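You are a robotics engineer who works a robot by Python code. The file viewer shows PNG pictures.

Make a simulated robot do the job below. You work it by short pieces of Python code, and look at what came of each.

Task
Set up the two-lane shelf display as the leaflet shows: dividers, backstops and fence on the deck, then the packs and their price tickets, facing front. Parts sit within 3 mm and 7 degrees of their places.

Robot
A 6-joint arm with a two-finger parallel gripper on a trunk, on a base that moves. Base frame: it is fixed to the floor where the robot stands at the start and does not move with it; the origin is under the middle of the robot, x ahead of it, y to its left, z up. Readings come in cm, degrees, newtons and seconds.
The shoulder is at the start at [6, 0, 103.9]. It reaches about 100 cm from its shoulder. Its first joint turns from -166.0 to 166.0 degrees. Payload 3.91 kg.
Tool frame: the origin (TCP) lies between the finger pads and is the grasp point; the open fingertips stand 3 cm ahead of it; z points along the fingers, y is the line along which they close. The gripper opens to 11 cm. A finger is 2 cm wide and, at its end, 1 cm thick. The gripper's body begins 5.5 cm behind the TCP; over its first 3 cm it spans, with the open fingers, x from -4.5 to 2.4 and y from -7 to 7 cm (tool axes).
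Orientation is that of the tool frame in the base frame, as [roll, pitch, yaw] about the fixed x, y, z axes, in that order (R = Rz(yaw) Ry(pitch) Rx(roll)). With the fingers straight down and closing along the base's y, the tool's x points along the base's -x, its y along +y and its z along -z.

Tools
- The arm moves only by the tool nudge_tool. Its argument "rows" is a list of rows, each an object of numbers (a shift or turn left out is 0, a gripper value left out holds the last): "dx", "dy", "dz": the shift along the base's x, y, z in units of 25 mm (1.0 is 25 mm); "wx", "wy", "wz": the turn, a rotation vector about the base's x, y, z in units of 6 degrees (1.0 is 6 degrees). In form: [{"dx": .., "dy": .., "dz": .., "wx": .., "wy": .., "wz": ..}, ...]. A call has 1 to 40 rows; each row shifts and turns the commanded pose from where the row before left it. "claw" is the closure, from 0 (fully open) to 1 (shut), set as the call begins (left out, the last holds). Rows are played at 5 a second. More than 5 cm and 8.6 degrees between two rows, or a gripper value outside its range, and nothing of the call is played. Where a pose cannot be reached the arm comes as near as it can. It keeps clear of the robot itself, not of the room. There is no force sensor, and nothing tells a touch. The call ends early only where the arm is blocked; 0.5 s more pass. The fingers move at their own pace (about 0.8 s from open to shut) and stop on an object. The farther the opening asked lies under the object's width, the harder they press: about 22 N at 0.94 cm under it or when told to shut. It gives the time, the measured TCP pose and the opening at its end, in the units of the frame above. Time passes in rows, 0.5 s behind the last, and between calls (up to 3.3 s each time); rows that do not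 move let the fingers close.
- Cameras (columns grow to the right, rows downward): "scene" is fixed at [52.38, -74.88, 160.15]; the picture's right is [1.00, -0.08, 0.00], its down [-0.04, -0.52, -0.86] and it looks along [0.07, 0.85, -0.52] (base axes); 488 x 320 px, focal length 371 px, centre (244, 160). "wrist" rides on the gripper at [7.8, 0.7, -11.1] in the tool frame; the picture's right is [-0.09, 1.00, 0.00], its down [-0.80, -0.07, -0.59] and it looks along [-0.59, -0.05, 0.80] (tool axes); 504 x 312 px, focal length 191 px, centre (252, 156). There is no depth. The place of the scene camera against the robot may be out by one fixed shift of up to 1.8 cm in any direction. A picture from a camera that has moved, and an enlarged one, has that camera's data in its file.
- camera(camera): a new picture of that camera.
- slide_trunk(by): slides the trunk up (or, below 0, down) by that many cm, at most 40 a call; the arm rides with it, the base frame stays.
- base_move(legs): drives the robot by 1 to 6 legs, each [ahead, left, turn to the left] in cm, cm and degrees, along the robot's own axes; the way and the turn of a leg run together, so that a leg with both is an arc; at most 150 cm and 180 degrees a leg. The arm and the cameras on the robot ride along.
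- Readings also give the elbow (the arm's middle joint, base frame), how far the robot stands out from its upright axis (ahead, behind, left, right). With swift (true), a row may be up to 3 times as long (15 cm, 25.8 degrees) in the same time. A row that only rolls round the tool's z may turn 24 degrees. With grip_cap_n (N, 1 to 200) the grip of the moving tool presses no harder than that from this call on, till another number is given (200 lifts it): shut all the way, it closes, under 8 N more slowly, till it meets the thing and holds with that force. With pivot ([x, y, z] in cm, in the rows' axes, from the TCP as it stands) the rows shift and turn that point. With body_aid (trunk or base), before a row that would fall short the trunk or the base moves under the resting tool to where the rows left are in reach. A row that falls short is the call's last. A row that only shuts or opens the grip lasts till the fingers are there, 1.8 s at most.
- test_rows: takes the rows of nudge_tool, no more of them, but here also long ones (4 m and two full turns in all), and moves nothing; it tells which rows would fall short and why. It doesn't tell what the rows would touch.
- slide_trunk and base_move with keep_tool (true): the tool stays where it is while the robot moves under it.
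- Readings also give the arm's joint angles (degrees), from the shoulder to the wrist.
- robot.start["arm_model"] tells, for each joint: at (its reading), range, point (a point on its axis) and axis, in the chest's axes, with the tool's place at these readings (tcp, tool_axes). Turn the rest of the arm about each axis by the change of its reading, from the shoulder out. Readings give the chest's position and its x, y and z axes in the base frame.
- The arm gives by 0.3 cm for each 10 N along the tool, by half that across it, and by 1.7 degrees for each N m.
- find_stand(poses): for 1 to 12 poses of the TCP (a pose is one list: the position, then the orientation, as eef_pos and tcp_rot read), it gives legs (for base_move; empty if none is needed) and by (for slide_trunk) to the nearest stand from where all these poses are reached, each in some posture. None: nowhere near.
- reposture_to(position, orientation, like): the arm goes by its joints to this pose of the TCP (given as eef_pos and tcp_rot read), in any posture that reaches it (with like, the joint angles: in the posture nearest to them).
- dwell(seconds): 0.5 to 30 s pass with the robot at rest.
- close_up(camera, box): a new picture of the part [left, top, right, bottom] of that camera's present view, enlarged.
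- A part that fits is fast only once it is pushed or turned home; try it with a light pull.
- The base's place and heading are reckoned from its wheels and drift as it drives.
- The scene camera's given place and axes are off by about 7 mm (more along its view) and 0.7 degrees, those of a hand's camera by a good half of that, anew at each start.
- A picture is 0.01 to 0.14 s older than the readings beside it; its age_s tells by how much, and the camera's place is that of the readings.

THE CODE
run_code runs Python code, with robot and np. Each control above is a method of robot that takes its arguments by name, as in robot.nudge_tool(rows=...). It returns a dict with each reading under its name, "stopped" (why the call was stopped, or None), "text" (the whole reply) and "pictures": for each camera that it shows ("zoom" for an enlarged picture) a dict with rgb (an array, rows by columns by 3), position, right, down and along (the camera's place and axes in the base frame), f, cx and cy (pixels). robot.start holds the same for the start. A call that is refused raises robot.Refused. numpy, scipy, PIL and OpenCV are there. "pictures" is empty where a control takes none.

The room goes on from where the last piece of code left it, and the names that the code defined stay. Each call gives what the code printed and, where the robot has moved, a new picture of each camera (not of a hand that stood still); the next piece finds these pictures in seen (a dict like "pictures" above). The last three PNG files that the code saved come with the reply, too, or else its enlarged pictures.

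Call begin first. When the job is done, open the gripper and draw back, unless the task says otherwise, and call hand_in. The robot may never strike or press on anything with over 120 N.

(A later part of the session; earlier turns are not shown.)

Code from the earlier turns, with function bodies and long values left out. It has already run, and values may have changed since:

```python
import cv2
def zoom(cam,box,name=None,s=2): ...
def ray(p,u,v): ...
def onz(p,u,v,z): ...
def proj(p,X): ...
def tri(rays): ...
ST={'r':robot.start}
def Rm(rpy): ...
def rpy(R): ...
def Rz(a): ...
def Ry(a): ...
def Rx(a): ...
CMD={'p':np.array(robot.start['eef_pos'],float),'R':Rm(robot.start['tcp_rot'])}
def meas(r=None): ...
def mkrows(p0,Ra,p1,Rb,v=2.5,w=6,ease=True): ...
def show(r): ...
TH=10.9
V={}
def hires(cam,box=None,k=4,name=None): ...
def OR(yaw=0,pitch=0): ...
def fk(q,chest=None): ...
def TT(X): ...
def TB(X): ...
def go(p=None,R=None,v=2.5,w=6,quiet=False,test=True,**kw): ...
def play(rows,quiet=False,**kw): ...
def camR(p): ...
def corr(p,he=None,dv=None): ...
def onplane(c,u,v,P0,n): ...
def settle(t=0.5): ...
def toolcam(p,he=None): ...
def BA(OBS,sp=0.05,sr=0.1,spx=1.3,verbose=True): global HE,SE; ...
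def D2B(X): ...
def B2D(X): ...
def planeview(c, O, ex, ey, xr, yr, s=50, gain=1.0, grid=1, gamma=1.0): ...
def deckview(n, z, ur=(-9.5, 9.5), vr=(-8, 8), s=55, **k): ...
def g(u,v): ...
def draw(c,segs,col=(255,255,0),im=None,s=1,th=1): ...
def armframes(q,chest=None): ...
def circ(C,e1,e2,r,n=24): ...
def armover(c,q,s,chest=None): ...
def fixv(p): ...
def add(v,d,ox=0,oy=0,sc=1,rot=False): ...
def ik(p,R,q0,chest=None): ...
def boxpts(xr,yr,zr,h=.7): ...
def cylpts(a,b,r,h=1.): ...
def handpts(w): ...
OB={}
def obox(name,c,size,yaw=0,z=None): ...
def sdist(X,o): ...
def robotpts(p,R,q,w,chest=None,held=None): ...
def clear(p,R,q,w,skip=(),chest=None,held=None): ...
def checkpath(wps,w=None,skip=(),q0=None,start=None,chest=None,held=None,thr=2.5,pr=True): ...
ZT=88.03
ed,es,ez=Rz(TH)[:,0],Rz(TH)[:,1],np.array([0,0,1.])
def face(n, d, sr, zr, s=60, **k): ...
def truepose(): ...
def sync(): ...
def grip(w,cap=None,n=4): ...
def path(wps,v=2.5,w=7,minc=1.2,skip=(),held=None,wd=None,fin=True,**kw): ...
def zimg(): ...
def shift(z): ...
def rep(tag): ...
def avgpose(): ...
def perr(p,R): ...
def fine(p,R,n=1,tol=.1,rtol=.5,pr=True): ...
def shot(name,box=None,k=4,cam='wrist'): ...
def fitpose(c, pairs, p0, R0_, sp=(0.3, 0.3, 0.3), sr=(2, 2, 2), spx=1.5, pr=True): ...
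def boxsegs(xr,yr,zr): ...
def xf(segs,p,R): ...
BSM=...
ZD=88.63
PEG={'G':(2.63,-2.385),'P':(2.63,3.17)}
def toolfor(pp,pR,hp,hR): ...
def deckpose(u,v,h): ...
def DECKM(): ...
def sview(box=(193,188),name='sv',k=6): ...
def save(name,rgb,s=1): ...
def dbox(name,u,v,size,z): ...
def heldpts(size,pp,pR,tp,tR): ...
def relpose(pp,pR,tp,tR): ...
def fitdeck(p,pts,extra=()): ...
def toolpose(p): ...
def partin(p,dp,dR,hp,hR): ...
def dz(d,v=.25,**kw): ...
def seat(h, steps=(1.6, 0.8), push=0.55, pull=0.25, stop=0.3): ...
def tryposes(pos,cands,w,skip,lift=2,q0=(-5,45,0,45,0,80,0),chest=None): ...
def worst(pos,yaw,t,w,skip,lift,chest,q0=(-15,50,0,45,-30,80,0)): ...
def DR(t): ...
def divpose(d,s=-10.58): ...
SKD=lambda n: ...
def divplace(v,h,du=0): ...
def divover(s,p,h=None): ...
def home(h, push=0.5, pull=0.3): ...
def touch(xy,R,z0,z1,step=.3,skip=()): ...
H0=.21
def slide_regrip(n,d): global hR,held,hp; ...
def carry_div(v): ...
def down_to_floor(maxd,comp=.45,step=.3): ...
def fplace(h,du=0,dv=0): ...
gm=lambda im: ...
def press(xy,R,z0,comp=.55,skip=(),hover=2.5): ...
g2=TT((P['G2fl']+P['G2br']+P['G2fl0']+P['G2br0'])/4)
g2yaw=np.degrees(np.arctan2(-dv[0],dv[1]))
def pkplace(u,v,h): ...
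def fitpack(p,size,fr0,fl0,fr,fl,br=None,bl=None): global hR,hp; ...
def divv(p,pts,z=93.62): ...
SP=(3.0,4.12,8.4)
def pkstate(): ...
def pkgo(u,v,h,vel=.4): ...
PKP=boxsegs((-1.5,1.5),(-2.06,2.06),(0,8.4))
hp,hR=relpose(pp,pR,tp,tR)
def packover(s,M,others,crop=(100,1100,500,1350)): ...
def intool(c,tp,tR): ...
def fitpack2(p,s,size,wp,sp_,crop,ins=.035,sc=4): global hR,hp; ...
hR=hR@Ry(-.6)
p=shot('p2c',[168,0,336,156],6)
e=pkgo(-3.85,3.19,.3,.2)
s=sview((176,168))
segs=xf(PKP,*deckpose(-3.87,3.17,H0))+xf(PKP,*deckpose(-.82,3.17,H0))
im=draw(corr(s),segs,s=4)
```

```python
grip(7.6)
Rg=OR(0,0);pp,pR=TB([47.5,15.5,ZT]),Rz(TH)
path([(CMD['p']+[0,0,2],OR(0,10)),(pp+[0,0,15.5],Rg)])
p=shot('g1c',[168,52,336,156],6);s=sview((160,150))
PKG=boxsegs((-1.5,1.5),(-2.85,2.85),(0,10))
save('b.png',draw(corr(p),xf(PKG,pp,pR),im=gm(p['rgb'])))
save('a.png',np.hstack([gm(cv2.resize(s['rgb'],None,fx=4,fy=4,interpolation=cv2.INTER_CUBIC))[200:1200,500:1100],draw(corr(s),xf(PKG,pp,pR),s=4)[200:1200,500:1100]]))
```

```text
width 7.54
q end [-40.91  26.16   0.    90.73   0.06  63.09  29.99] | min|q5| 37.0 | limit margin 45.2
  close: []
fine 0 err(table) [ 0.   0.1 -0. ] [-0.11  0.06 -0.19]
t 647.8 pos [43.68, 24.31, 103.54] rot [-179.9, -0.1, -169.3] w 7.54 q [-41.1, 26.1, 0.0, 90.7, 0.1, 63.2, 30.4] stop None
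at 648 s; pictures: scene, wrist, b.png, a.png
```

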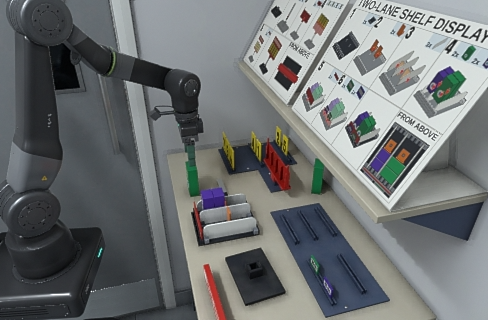

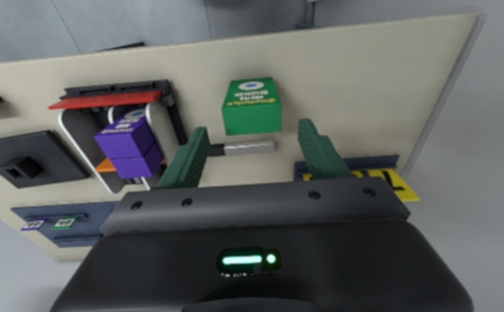

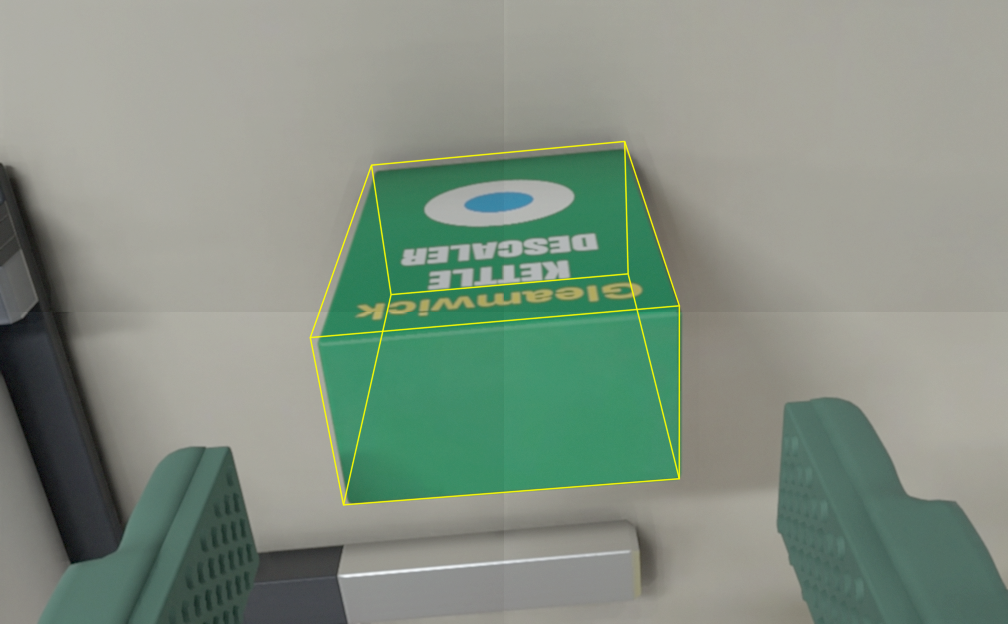

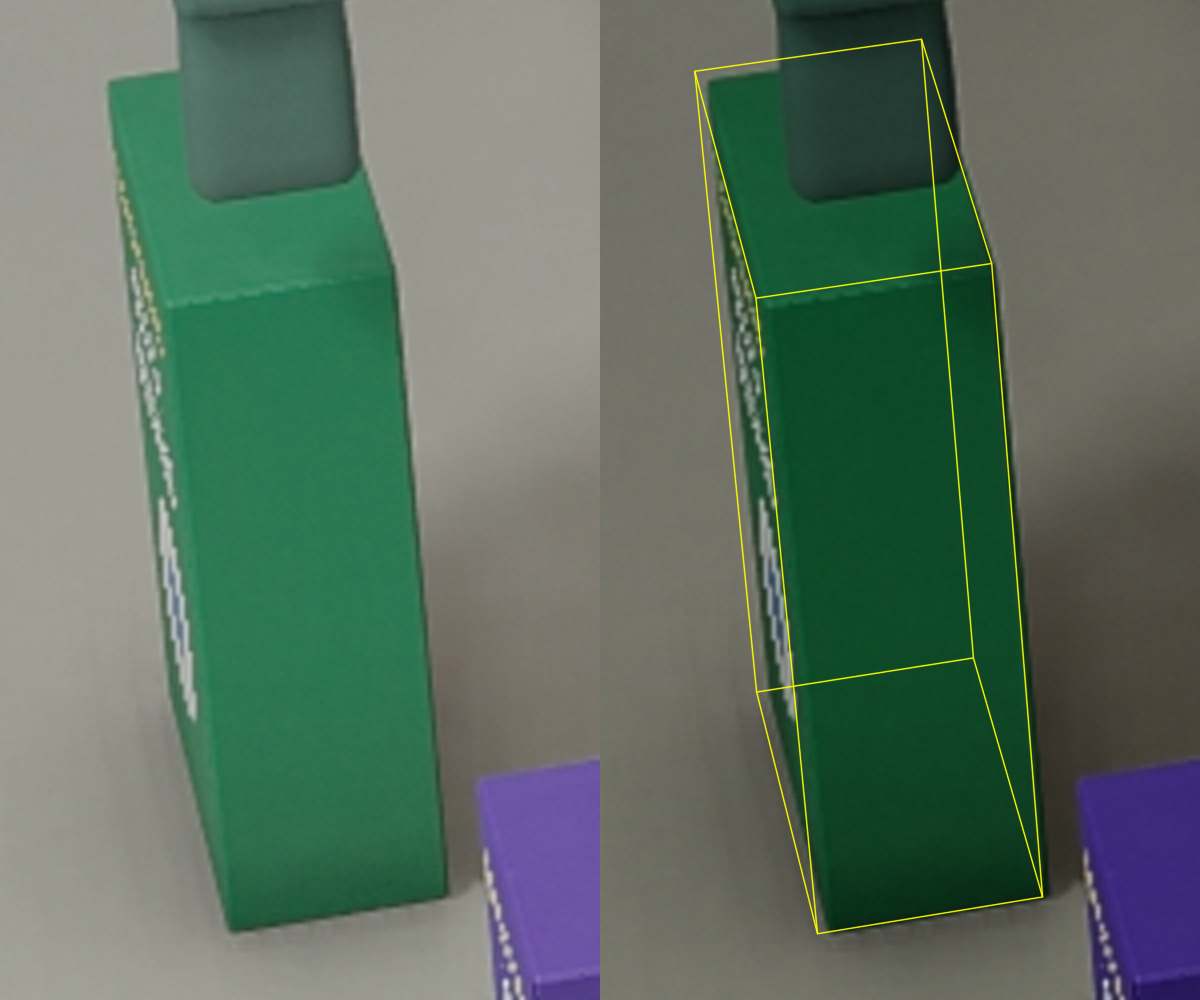

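```python
SG=(3.0,5.7,9.85);PKG=boxsegs((-1.5,1.5),(-2.85,2.85),(0,9.85))
pp=TB([47.62,15.55,ZT]);pg=pp+[0,0,11.7]
path([(pg,Rg)],skip=(('fingers','G1'),),v=1.2)
grip(0,cap=20,n=8);settle()
tp,tR=avgpose()
hp,hR=relpose(pp,pR,tp,tR);print(hp,rpy(hR));hp[1]=.04
OB.pop('G1');held=hp+boxpts((-1.5,1.5),(-2.85,2.85),(0,9.85),.7)@hR.T
dz(1.0,v=.3);robot.dwell(seconds=2)
p=shot('g1d',[168,52,336,208],6);s=sview((160,150))
packover(s,PKG,[],(200,1200,500,1100));save('b.png',draw(toolcam(p),xf(PKG,hp,hR),im=gm(p['rgb'])))
```

```text
q end [-40.76  29.48   0.    93.11   0.06  57.39  29.82] | min|q5| 57.4 | limit margin 53.8
  close: []
fine 0 err(table) [ 0.01  0.06 -0.08] [-0.07  0.08 -0.19]
t 650.0 pos [43.72, 24.39, 99.57] rot [-179.9, -0.1, -169.3] w 7.54 q [-41.0, 29.5, 0.0, 93.2, 0.1, 57.4, 30.3] stop None
width 5.62
[ 0.1   0.01 11.63] [-179.92   -0.07  179.85]
dz 1.0 z cmd 100.73 err(deck) [-0.03  0.08 -0.14] [-0.34 -0.15 -0.19] w 5.62
at 657 s; pictures: scene, wrist, a.png, b.png
```

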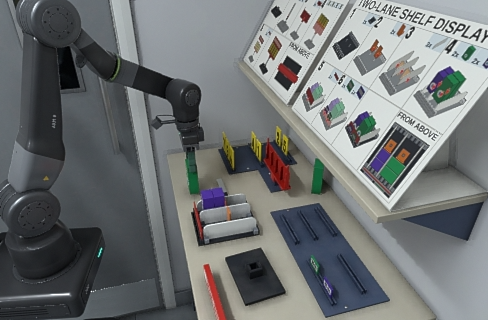

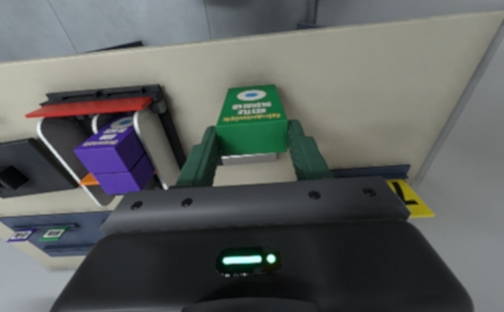

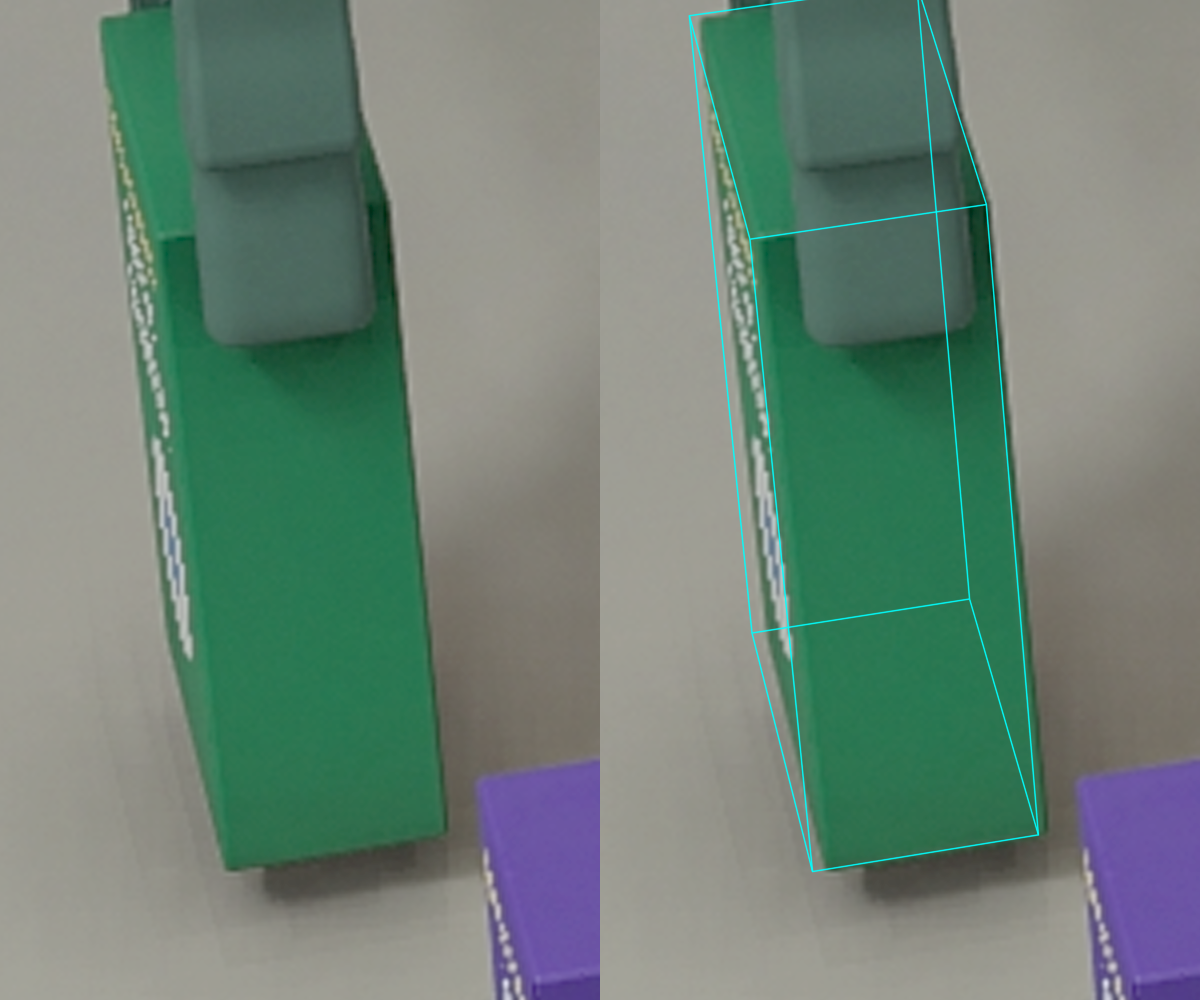

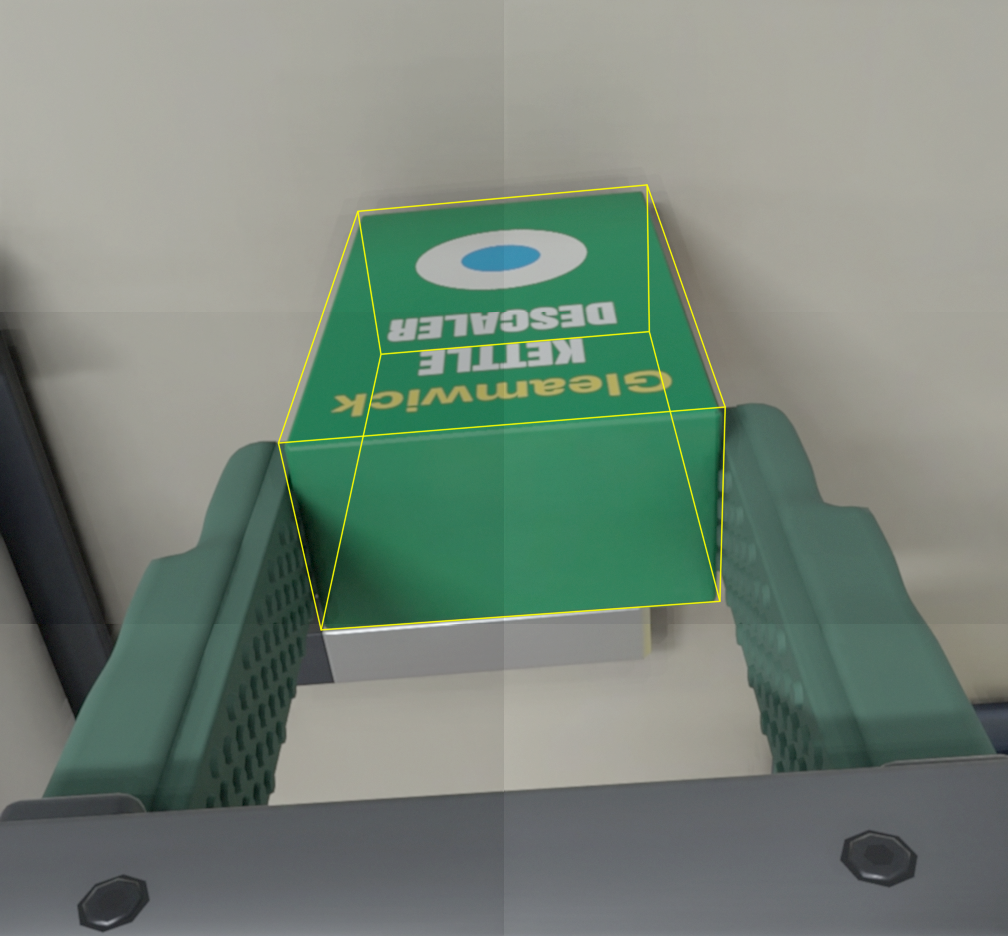

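```python
hp[0]=.02
VG=-2.38
path([(pg+[0,0,11],Rg),pkplace(-2.2,VG,10.2),pkplace(-2.2,VG,5.6)],held=held,skip=(('held','DR'),('held','DM'),('held','BG')),v=1.5,minc=.5)
p=shot('g1e',[168,52,336,208],6);s=sview((180,168))
packover(s,PKG,xf(BSM,*deckpose(*PEG['G'],H0)),(50,1250,500,1300));save('b.png',gm(p['rgb']))
```

```text
q end [-13.84  25.27   0.    87.28  -0.03  67.39   3.67] | min|q5| 61.1 | limit margin 40.6
  close: [('held', 'PB', 0.6, 2, 0.5), ('held', 'PF', 0.6, 2, 0.5), ('held', 'BP', 1.9, 2, 1.0)]
fine 0 err(table) [0.04 0.   0.03] [-0.03  0.01  0.12]
t 664.5 pos [51.43, 4.69, 106.04] rot [-179.9, 0.0, -169.7] w 5.62 q [-14.2, 25.1, 0.0, 87.5, -0.2, 67.4, 4.0] stop None
at 665 s; pictures: scene, wrist, a.png, b.png
```

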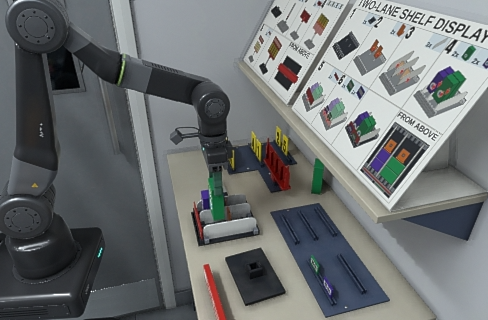

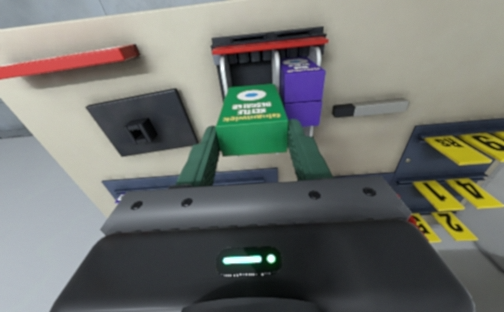

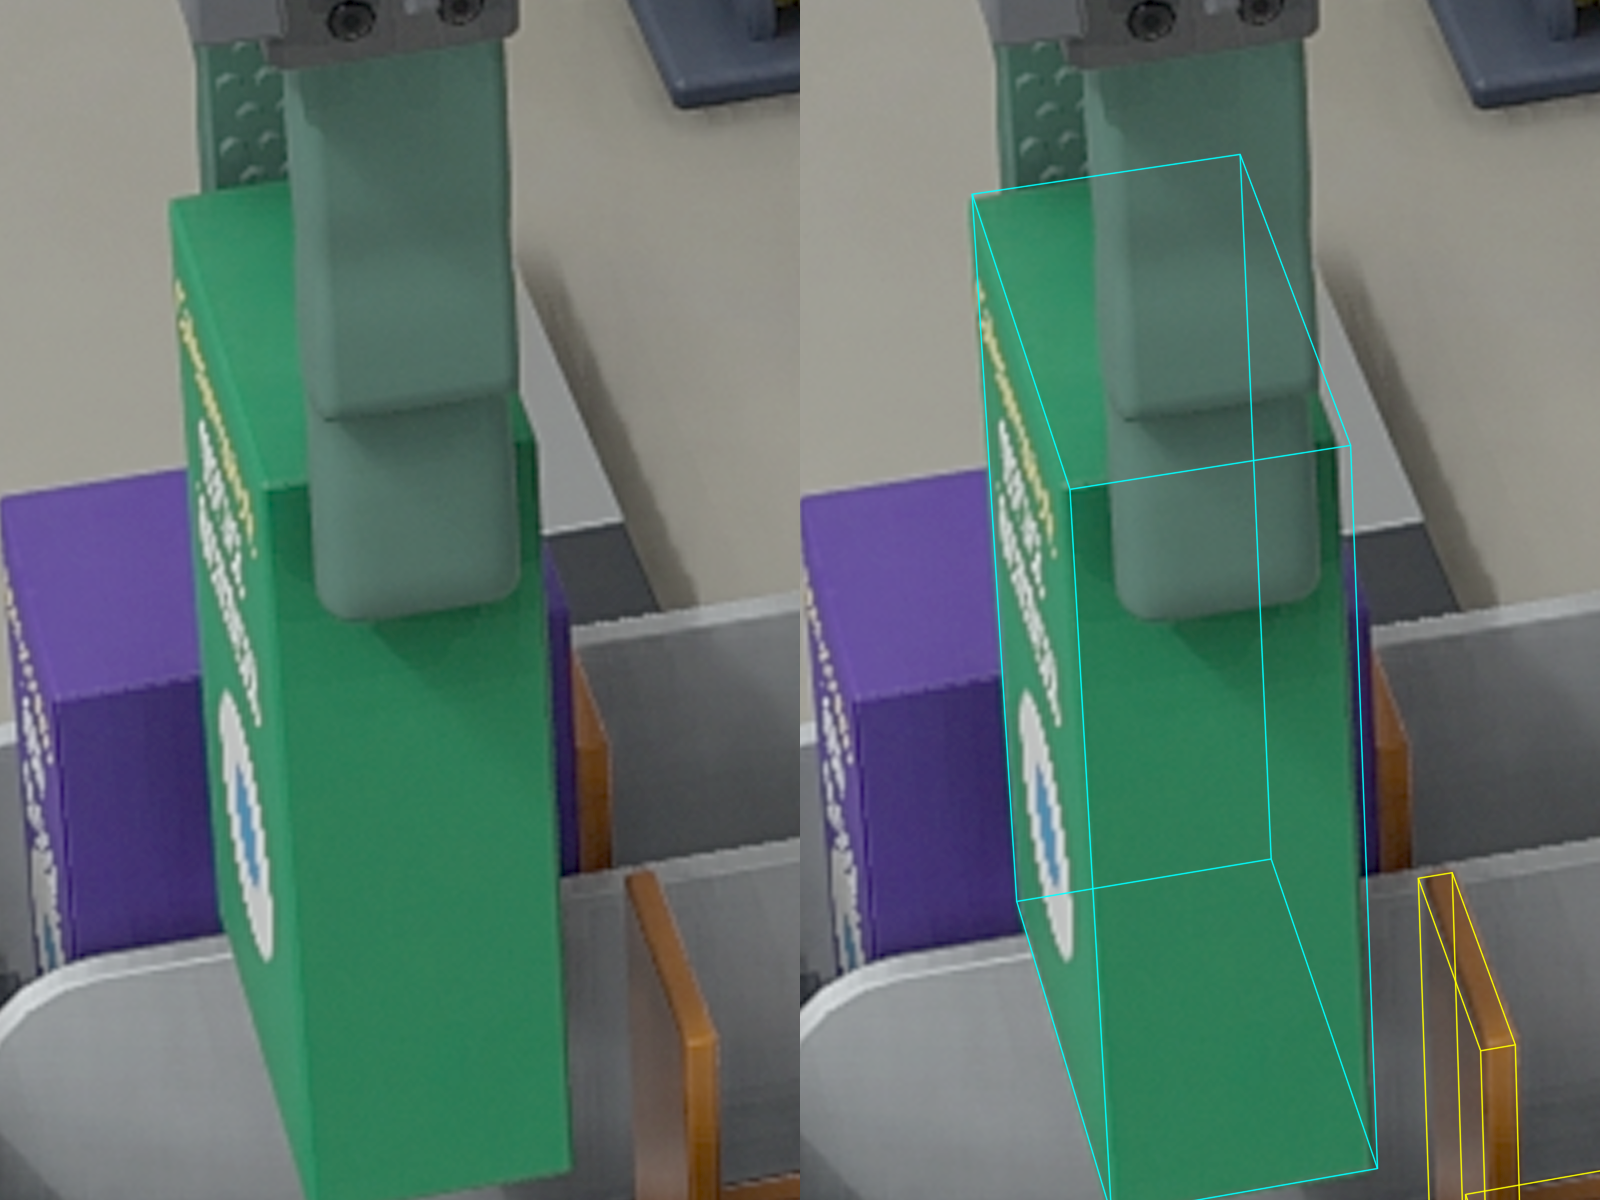

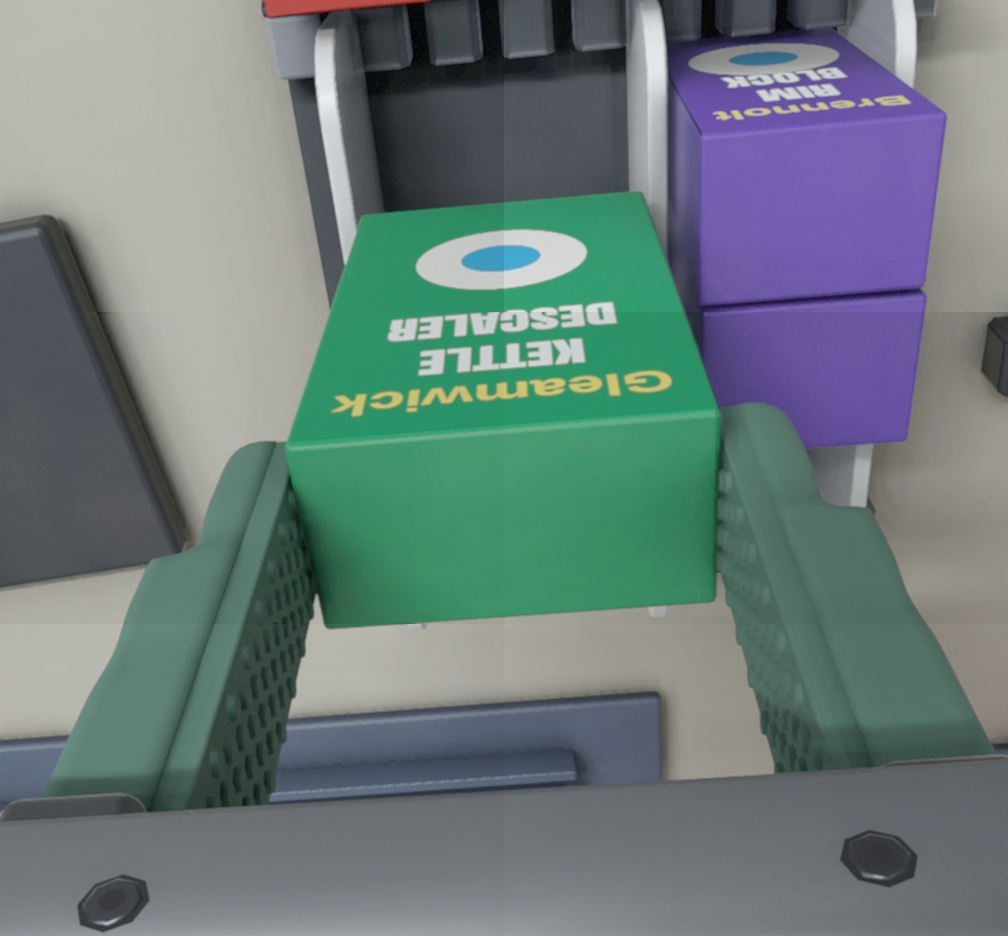

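```python
p=V['g1e']
print([B2D(onz(corr(p),*uv,ZD+H0+5.62))[:2] for uv in[(361,215),(643,192)]]);pkstate()
divv(p,[(356,215),(338,215),(648,192),(667,192),(417,626),(657,612)])
save('a.png',p['rgb'][130:300,310:700],3)
```

```text
[array([-3.66, -5.19]), array([-3.62,  0.38])]
   pack at [-2.16 -2.38  5.63] turn [-0.03  0.01  0.12]
(356, 215) [-3.43 -5.42] | (338, 215) [-3.46 -5.78] | (648, 192) [-3.37  0.56] | (667, 192) [-3.34  0.94] | (417, 626) [ 7.08 -5.54] | (657, 612) [7.17 0.66] |
at 665 s; pictures: a.png
```

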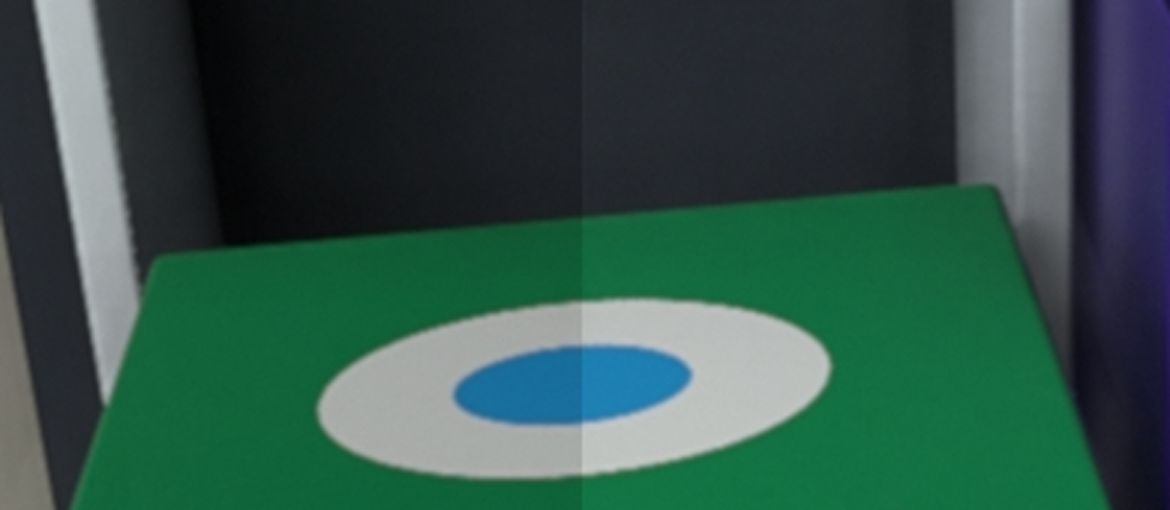

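```python
e=pkgo(-2.2,VG-.02,5.2)
e=pkgo(-2.2,VG-.02,4.3,.2)
assert e[2]<.25
e=pkgo(-2.0,VG,1.8,.6)
assert e[2]<.25
e=pkgo(-1.0,VG,.5,.3)
s=sview((180,176));packover(s,PKG,xf(BSM,*deckpose(*PEG['G'],H0)),(150,1250,600,1350))
p=shot('g1f',[168,52,336,208],6);save('b.png',gm(p['rgb']))
```

```text
pack at [-2.21 -2.44  5.27] turn [-0.    0.01  0.11]
   pack at [-2.04 -2.43  4.36] turn [-0.06  0.02  0.12]
   pack at [-1.94 -2.41  1.83] turn [-0.03 -0.03  0.1 ]
   pack at [-0.92 -2.41  0.59] turn [-0.07  0.06  0.12]
at 673 s; pictures: scene, wrist, a.png, b.png
```

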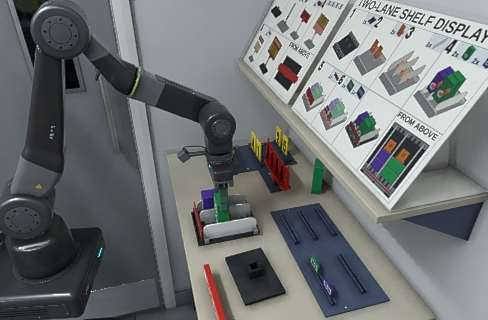

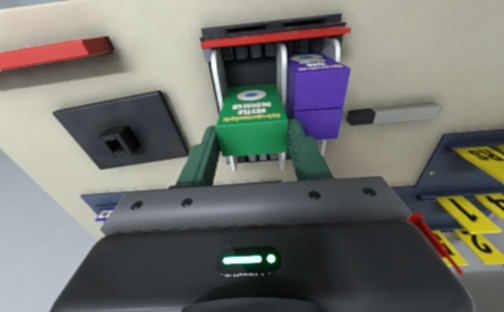

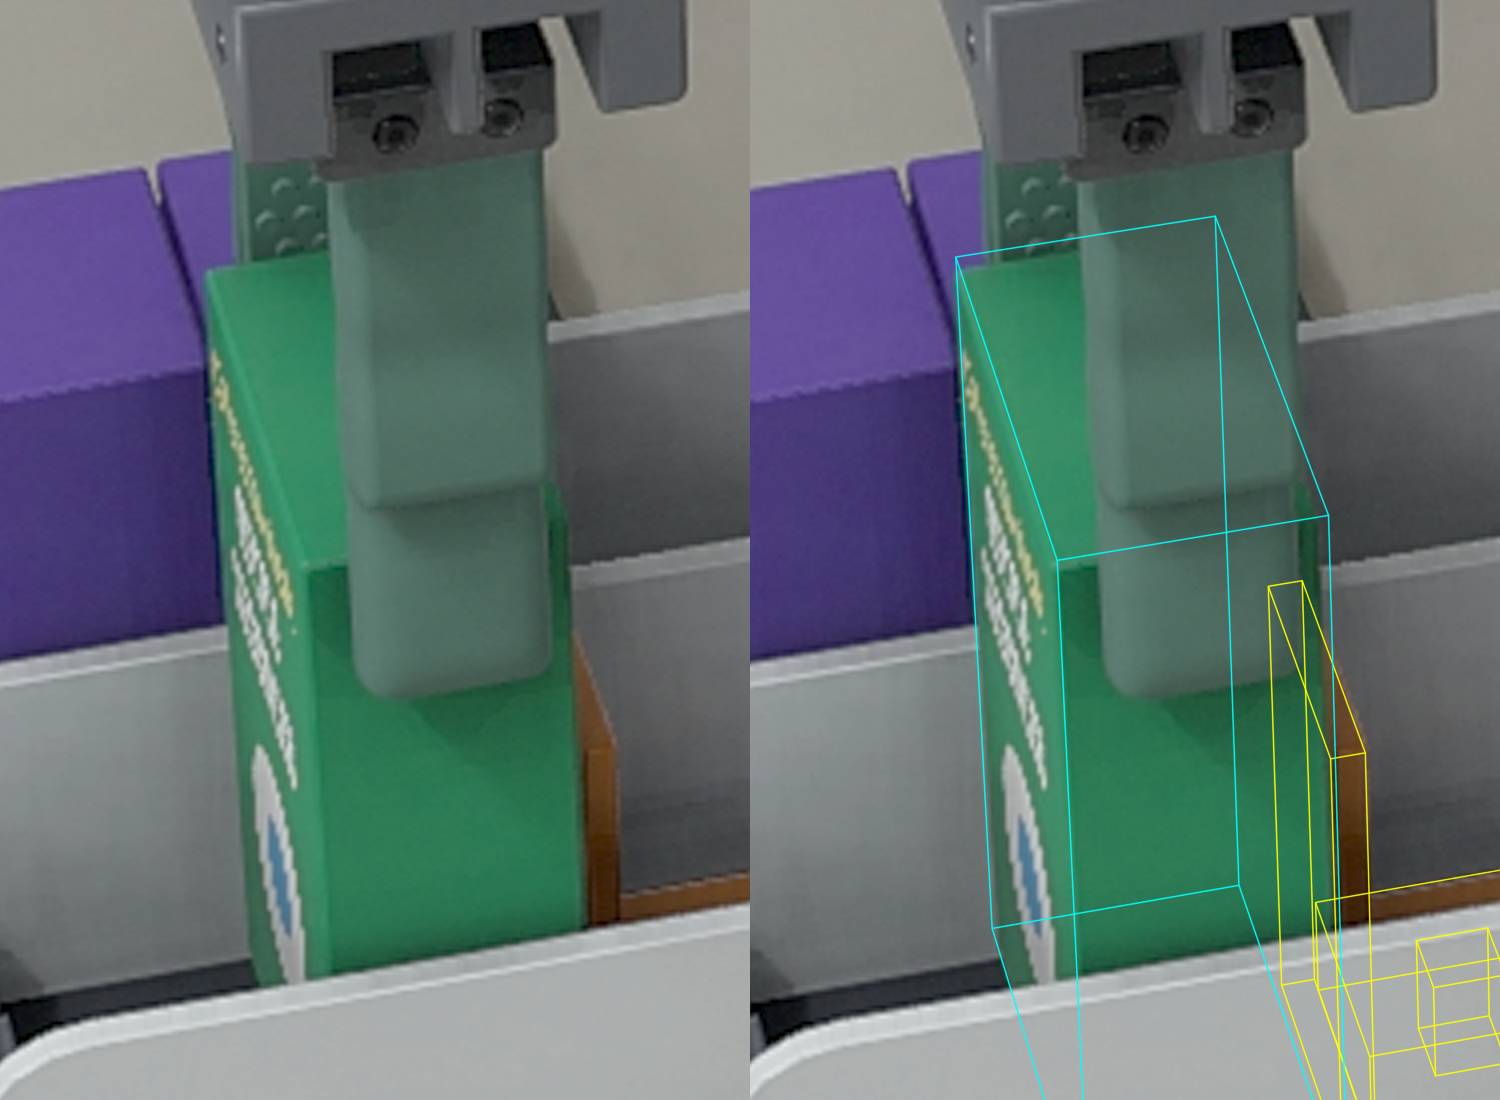

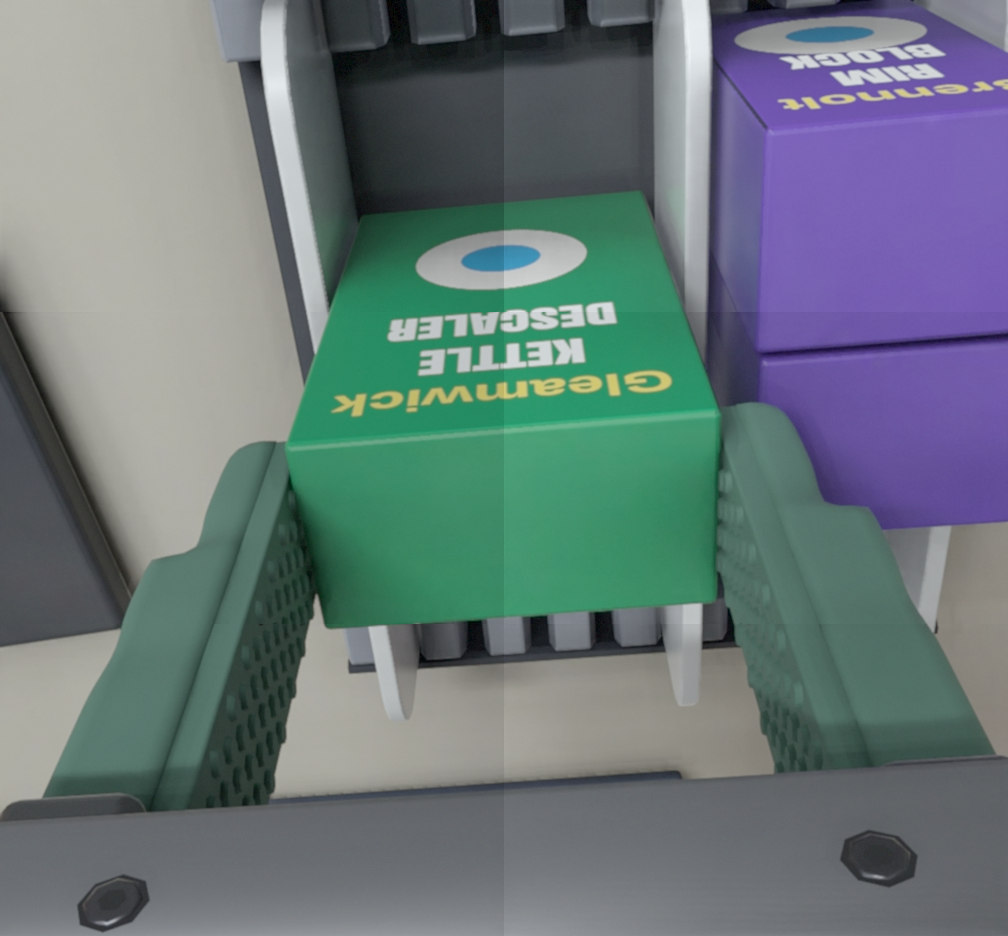

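```python
e=pkgo(-.8,VG+.02,.3,.15)
down_to_floor(.7,comp=.12,step=.12);dz(.06);pkstate()
grip(6.5,n=6)
dbox('GB',-.78,VG,(3,5.7),(0,10.07))
path([(CMD['p']+[0,0,4],CMD['R'])],skip=(('fingers','PF'),('fingers','PB'),('fingers','GB')),minc=.5,v=.7,fin=False)
s=sview((180,176))
segs=xf(PKG,*deckpose(-.82,VG,H0))+xf(PKP,*deckpose(-3.87,3.17,H0))
im=draw(corr(s),segs,s=4)
save('a.png',np.hstack([gm(cv2.resize(s['rgb'],None,fx=4,fy=4,interpolation=cv2.INTER_CUBIC))[100:1200,450:1300],im[100:1200,450:1300]]),.9)
```

```text
pack at [-0.76 -2.45  0.36] turn [-0.04  0.01  0.04]
dz -0.12 z cmd 100.65 err(deck) [ 0.11 -0.06  0.08] [-0.06  0.    0.11] w 5.62
dz -0.12 z cmd 100.53 err(deck) [ 0.05 -0.    0.13] [-0.01  0.01  0.11] w 5.62
floor at TCP z 100.66
dz 0.05 z cmd 100.58 err(deck) [ 0.05 -0.    0.08] [-0.01  0.01  0.11] w 5.62
dz 0.06 z cmd 100.64 err(deck) [ 0.08 -0.04  0.05] [-0.05  0.04  0.09] w 5.62
   pack at [-0.72 -2.41  0.22] turn [-0.05  0.04  0.09]
width 6.48
q end [-14.    27.75   0.    86.32  -0.03  65.88   3.83] | min|q5| 61.9 | limit margin 49.1
  close: []
t 681.6 pos [52.75, 5.0, 104.65] rot [-179.8, 0.0, -170.3] w 6.48 q [-14.1, 27.7, 0.0, 86.1, -0.2, 66.2, 4.4] stop None
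at 682 s; pictures: scene, wrist, a.png
```

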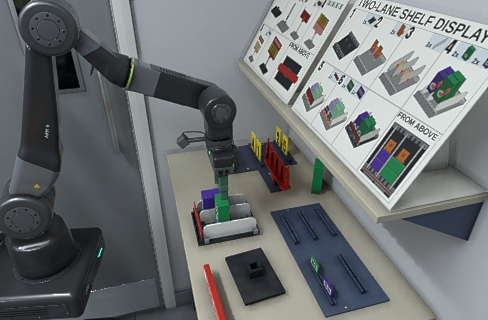

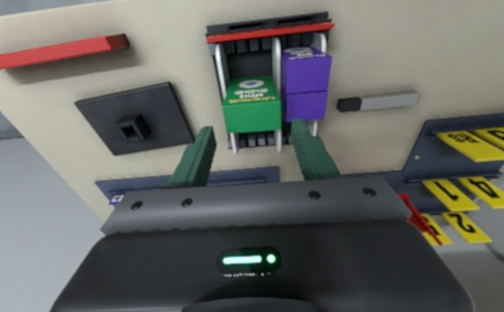

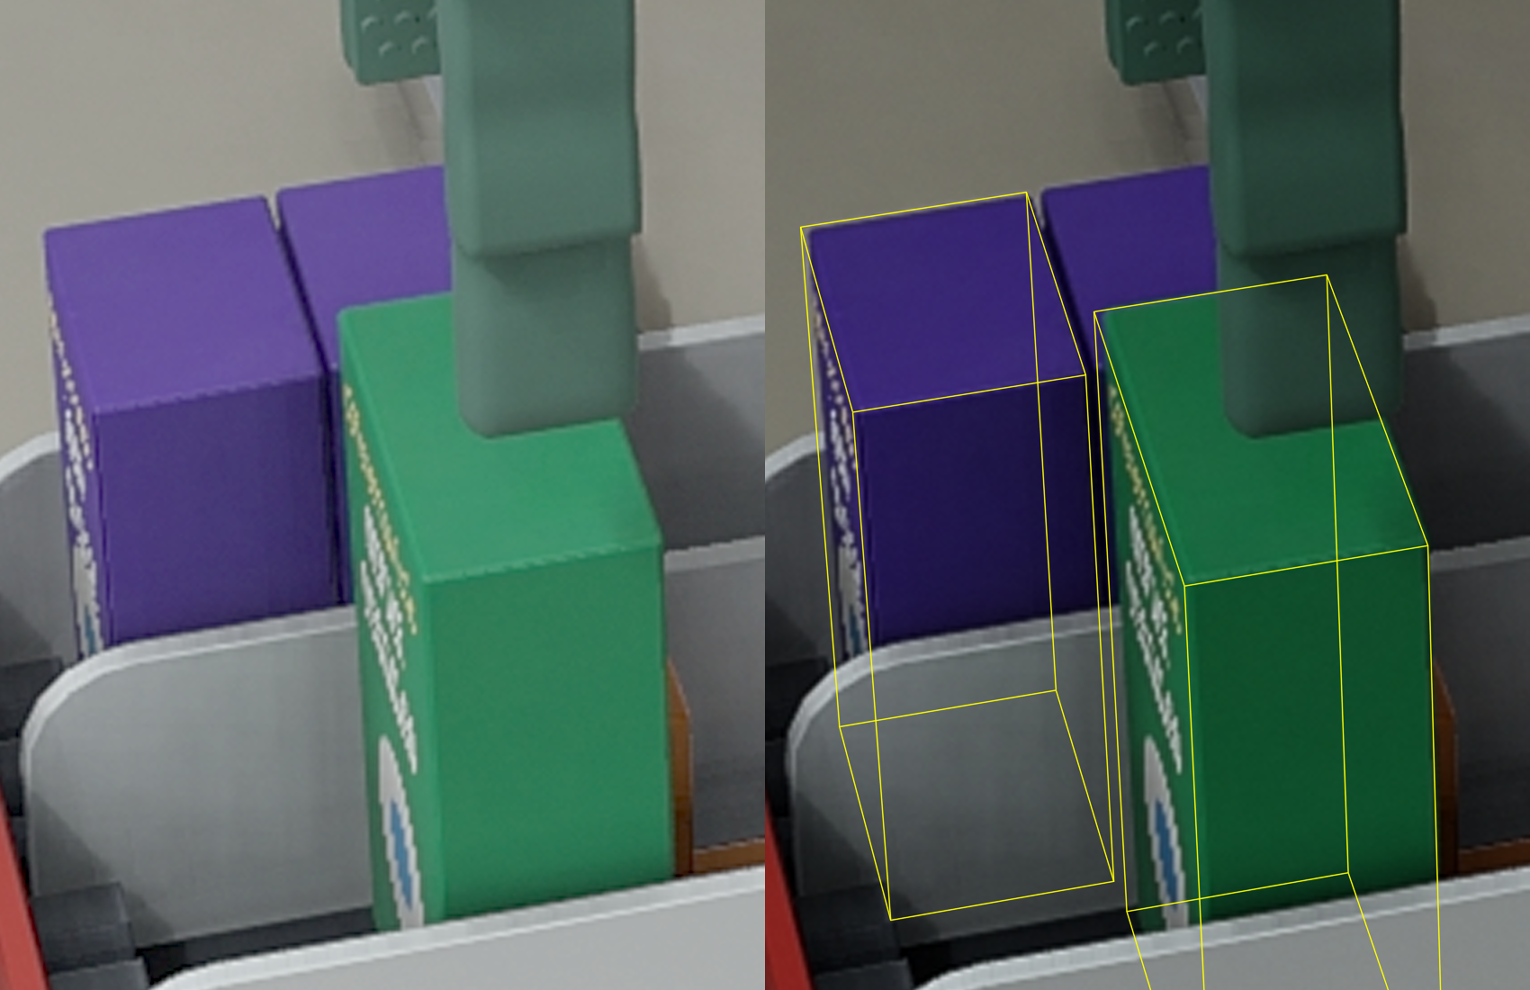

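```python
path([(CMD['p']+[0,0,3],CMD['R'])],fin=False)
ch0=np.array(ST['r']['chest position'])
wax=Rz(TH+g2yaw)[:,1]
out=[]
for t in(50,55,60,65,70):
    for z in(95,96,97):
      for off in(-1.5,-2.5):
        for dzt in(0,-15):
            R=OR(g2yaw+90,t)@Rz(180)
            p=TB([g2[0],g2[1],z])+wax*off
            q,e=ik(p,R,[0,60,0,45,70,70,30],ch0+[0,0,dzt]);best={}
            for dzz in(0,2.3):
                qq,_=ik(p+[0,0,dzz],R,q,ch0+[0,0,dzt])
                for k,d in clear(p+[0,0,dzz],R,qq,5.2,(('fingers','G2'),),ch0+[0,0,dzt]).items(): best[k]=min(best.get(k,99),d)
            b=sorted(best.items(),key=lambda kv:kv[1])
            out.append((round(b[0][1],1) if e<.05 else -9,t,z,off,dzt,q.round(0),[(k[0],k[1],round(d,1)) for k,d in b[:4]]))
for o in sorted(out,key=lambda o:-o[0])[:16]: print(o)
```

```text
q end [-13.99  25.77   0.    83.79  -0.03  70.39   3.82] | min|q5| 67.4 | limit margin 44.6
  close: []
t 683.0 pos [52.91, 4.92, 107.74] rot [-179.8, 0.0, -170.3] w 6.48 q [-14.0, 25.8, 0.0, 83.5, -0.2, 70.8, 4.3] stop None
(0.8, 70, 95, -2.5, 0, array([-2., 71.,  0., 34., 75., 66., 82.]), [('body', 'red', 0.8), ('body', 'redw', 0.8), ('body', 'redpR', 1.4), ('fingers', 'wallB', 1.6)])
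(0.8, 70, 96, -2.5, 0, array([-2., 71.,  0., 34., 74., 66., 82.]), [('body', 'redw', 0.8), ('body', 'red', 1.1), ('fore', 'shelf', 1.2), ('body', 'redpR', 1.4)])
(0.7, 60, 95, -2.5, -15, array([ -5.,  61.,   0.,  27.,  57.,  71., 104.]), [('fore', 'shelf', 0.7), ('fore', 'GB', 0.7), ('body', 'redw', 0.8), ('body', 'redpR', 1.4)])
(0.6, 65, 95, -2.5, 0, array([-3., 70.,  0., 34., 69., 65., 86.]), [('fore', 'shelf', 0.6), ('body', 'redw', 0.8), ('body', 'red', 1.1), ('body', 'redpR', 1.4)])
(0.5, 65, 95, -1.5, 0, array([-4., 71.,  0., 33., 69., 64., 87.]), [('body', 'red', 0.5), ('fore', 'shelf', 0.7), ('body', 'redw', 0.8), ('fingers', 'wallB', 1.2)])
(0.5, 65, 96, -2.5, -15, array([ -4.,  60.,   0.,  29.,  63.,  71., 101.]), [('fore', 'GB', 0.5), ('body', 'redw', 0.8), ('fore', 'shelf', 1.1), ('body', 'redpR', 1.4)])
(0.5, 70, 95, -1.5, 0, array([-3., 72.,  0., 33., 75., 65., 82.]), [('body', 'red', 0.5), ('body', 'redw', 0.8), ('fingers', 'wallB', 1.1), ('body', 'redpR', 1.4)])
(0.5, 70, 96, -1.5, 0, array([-3., 71.,  0., 33., 74., 65., 83.]), [('body', 'red', 0.5), ('body', 'redw', 0.8), ('fingers', 'wallB', 1.1), ('fore', 'shelf', 1.3)])
(0.4, 60, 95, -1.5, -15, array([ -6.,  61.,   0.,  26.,  57.,  71., 105.]), [('fore', 'GB', 0.4), ('body', 'red', 0.7), ('fore', 'shelf', 0.7), ('body', 'redw', 0.8)])
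(0.4, 70, 97, -1.5, 0, array([-3., 70.,  0., 33., 74., 66., 84.]), [('fore', 'shelf', 0.4), ('body', 'redw', 0.8), ('fingers', 'wallB', 1.1), ('body', 'red', 1.3)])
(0.3, 65, 95, -2.5, -15, array([ -4.,  61.,   0.,  29.,  63.,  70., 100.]), [('fore', 'GB', 0.3), ('body', 'redw', 0.8), ('body', 'red', 1.1), ('body', 'redpR', 1.4)])
(0.3, 70, 97, -2.5, 0, array([-2., 70.,  0., 34., 74., 66., 83.]), [('fore', 'shelf', 0.3), ('body', 'redw', 0.8), ('body', 'redpR', 1.4), ('body', 'red', 1.6)])
(0.2, 65, 97, -1.5, -15, array([ -5.,  60.,   0.,  27.,  62.,  71., 103.]), [('fore', 'shelf', 0.2), ('fore', 'GB', 0.6), ('body', 'redw', 0.8), ('fingers', 'wallB', 1.2)])
(0.2, 65, 97, -2.5, -15, array([ -4.,  60.,   0.,  28.,  63.,  71., 102.]), [('fore', 'shelf', 0.2), ('body', 'redw', 0.8), ('fore', 'GB', 0.9), ('body', 'redpR', 1.4)])
(0.1, 65, 96, -1.5, -15, array([ -5.,  61.,   0.,  27.,  63.,  70., 102.]), [('fore', 'GB', 0.1), ('body', 'redw', 0.8), ('body', 'red', 1.0), ('fore', 'shelf', 1.1)])
(0.1, 70, 96, -2.5, -15, array([-3., 61.,  0., 30., 69., 70., 97.]), [('fore', 'GB', 0.1), ('body', 'redw', 0.8), ('body', 'red', 1.1), ('body', 'redpR', 1.4)])
at 683 s; pictures: scene, wrist
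```

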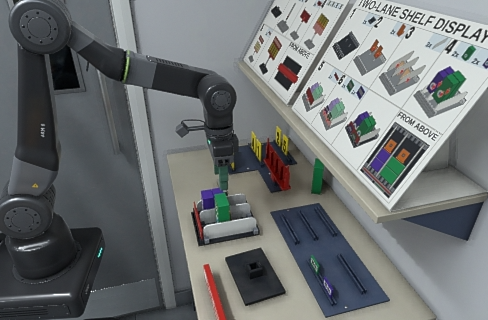

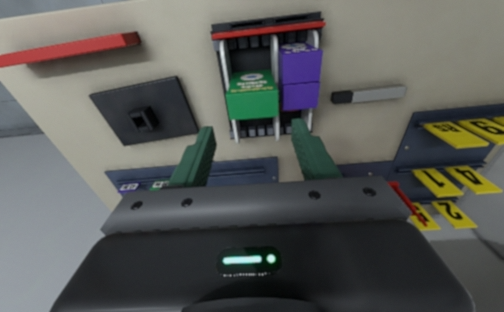

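```python
c=corr(V['s4'])
print('base back right',TT(onz(c,1131/1.5,697/1.5,93.34)),'wall top back right',TT(onplane(c,1122/1.5,562/1.5,TB([0,2.25,0]),es)),'rib',TT(onplane(c,1079/1.5,578/1.5,TB([0,2.25,0]),es)))
print(tri([ray(c,1131/1.5,697/1.5),ray(corr(V['R3']),400+837,158)])[0]@Rz(TH), tri([ray(c,1122/1.5,562/1.5),ray(corr(V['R3']),400+881,358)])[0]@Rz(TH))
# back wall: foot of the wall / table's back edge
print([TT(onz(corr(V['R3']),400+u,v,ZT))[:2] for u,v in[(100,300),(700,343)]],[TT(onz(corr(V['dv3a']),u,v,ZT))[:2] for u,v in[(66,100),(62,700)]])
```

```text
base back right [75.66  2.13 93.34] wall top back right [75.02  2.25 98.84] rib [73.53  2.25 98.47]
[75.57  2.09 93.19] [74.98  2.15 98.91]
[array([ 91.46, -21.3 ]), array([91.56,  4.07])] [array([ 91.29, -27.  ]), array([ 91.26, -13.07])]
at 683 s; pictures: none, as the robot has not moved
```

```python
obox('red',(74.33,11.3),(2.7,18.5),0,(ZT,93.4));obox('redw',(74.3,11.3),(1.6,18.3),0,(ZT,99.1))
out=[]
for dy in(0,4,8):
  for t in(70,75,80):
    for z in(95,96):
      for off in(-2,-3):
        for dzt in(0,):
            R=OR(g2yaw+90+dy,t)@Rz(180)
            p=TB([g2[0],g2[1],z])+Rz(TH+g2yaw+dy)[:,1]*off
            q,e=ik(p,R,[0,60,0,45,70,70,80],ch0+[0,0,dzt]);best={}
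            for dzz in(0,2.3):
                qq,_=ik(p+[0,0,dzz],R,q,ch0+[0,0,dzt])
                for k,d in clear(p+[0,0,dzz],R,qq,5.2,(('fingers','G2'),),ch0+[0,0,dzt]).items(): best[k]=min(best.get(k,99),d)
            b=sorted(best.items(),key=lambda kv:kv[1])
            out.append((round(b[0][1],1) if e<.05 else -9,dy,t,z,off,dzt,q.round(0),[(k[0],k[1],round(d,1)) for k,d in b[:5]]))
for o in sorted(out,key=lambda o:-o[0])[:12]: print(o)
```

```text
(1.7, 4, 70, 95, -3, 0, array([-2., 73.,  0., 30., 73., 71., 82.]), [('body', 'redw', 1.7), ('fingers', 'wallB', 1.8), ('body', 'wallB', 1.9), ('body', 'red', 1.9), ('body', 'redpR', 2.0)])
(1.7, 4, 75, 95, -3, 0, array([-1., 74.,  0., 30., 79., 72., 79.]), [('body', 'red', 1.7), ('body', 'redw', 1.7), ('fingers', 'wallB', 1.8), ('body', 'redpR', 2.0), ('body', 'wallB', 2.0)])
(1.7, 4, 75, 96, -3, 0, array([-1., 74.,  0., 30., 78., 72., 80.]), [('body', 'redw', 1.7), ('fingers', 'wallB', 1.8), ('body', 'red', 1.9), ('body', 'redpR', 2.0), ('body', 'wallB', 2.0)])
(1.6, 4, 80, 96, -3, 0, array([-0., 75.,  0., 30., 84., 74., 77.]), [('body', 'red', 1.6), ('body', 'redw', 1.7), ('fingers', 'wallB', 1.8), ('body', 'redpR', 2.0), ('fore', 'GB', 2.0)])
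(1.4, 4, 70, 96, -3, 0, array([-2., 72.,  0., 30., 73., 71., 83.]), [('fore', 'shelf', 1.4), ('body', 'redw', 1.7), ('fingers', 'wallB', 1.8), ('body', 'wallB', 1.9), ('body', 'redpR', 2.0)])
(1.4, 4, 80, 95, -3, 0, array([-0., 76.,  0., 30., 84., 74., 76.]), [('fore', 'GB', 1.4), ('body', 'red', 1.5), ('body', 'redw', 1.7), ('body', 'rail3', 1.8), ('fingers', 'wallB', 1.8)])
(1.4, 8, 80, 96, -3, 0, array([-0., 77.,  0., 25., 82., 78., 79.]), [('body', 'wallB', 1.4), ('fingers', 'wallB', 1.7), ('fore', 'GB', 1.9), ('body', 'redw', 2.3), ('body', 'red', 2.4)])
(1.3, 4, 70, 95, -2, 0, array([-3., 74.,  0., 29., 73., 70., 83.]), [('body', 'red', 1.3), ('fingers', 'wallB', 1.3), ('body', 'wallB', 1.4), ('body', 'redw', 1.7), ('body', 'redpR', 2.0)])
(1.3, 4, 70, 96, -2, 0, array([-3., 73.,  0., 29., 73., 70., 84.]), [('fingers', 'wallB', 1.3), ('body', 'wallB', 1.4), ('body', 'red', 1.4), ('fore', 'shelf', 1.5), ('body', 'redw', 1.7)])
(1.3, 4, 75, 96, -2, 0, array([-2., 74.,  0., 29., 78., 72., 81.]), [('body', 'red', 1.3), ('fingers', 'wallB', 1.4), ('body', 'wallB', 1.6), ('body', 'redw', 1.7), ('body', 'redpR', 2.0)])
(1.3, 8, 75, 95, -3, 0, array([-1., 77.,  0., 25., 77., 77., 81.]), [('body', 'wallB', 1.3), ('fingers', 'wallB', 1.7), ('fore', 'GB', 2.2), ('body', 'redw', 2.3), ('body', 'red', 2.5)])
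(1.3, 8, 75, 96, -3, 0, array([-1., 76.,  0., 25., 77., 77., 82.]), [('body', 'wallB', 1.3), ('fingers', 'wallB', 1.7), ('body', 'redw', 2.3), ('body', 'redpR', 2.5), ('body', 'red', 2.6)])
at 683 s; pictures: none, as the robot has not moved
```

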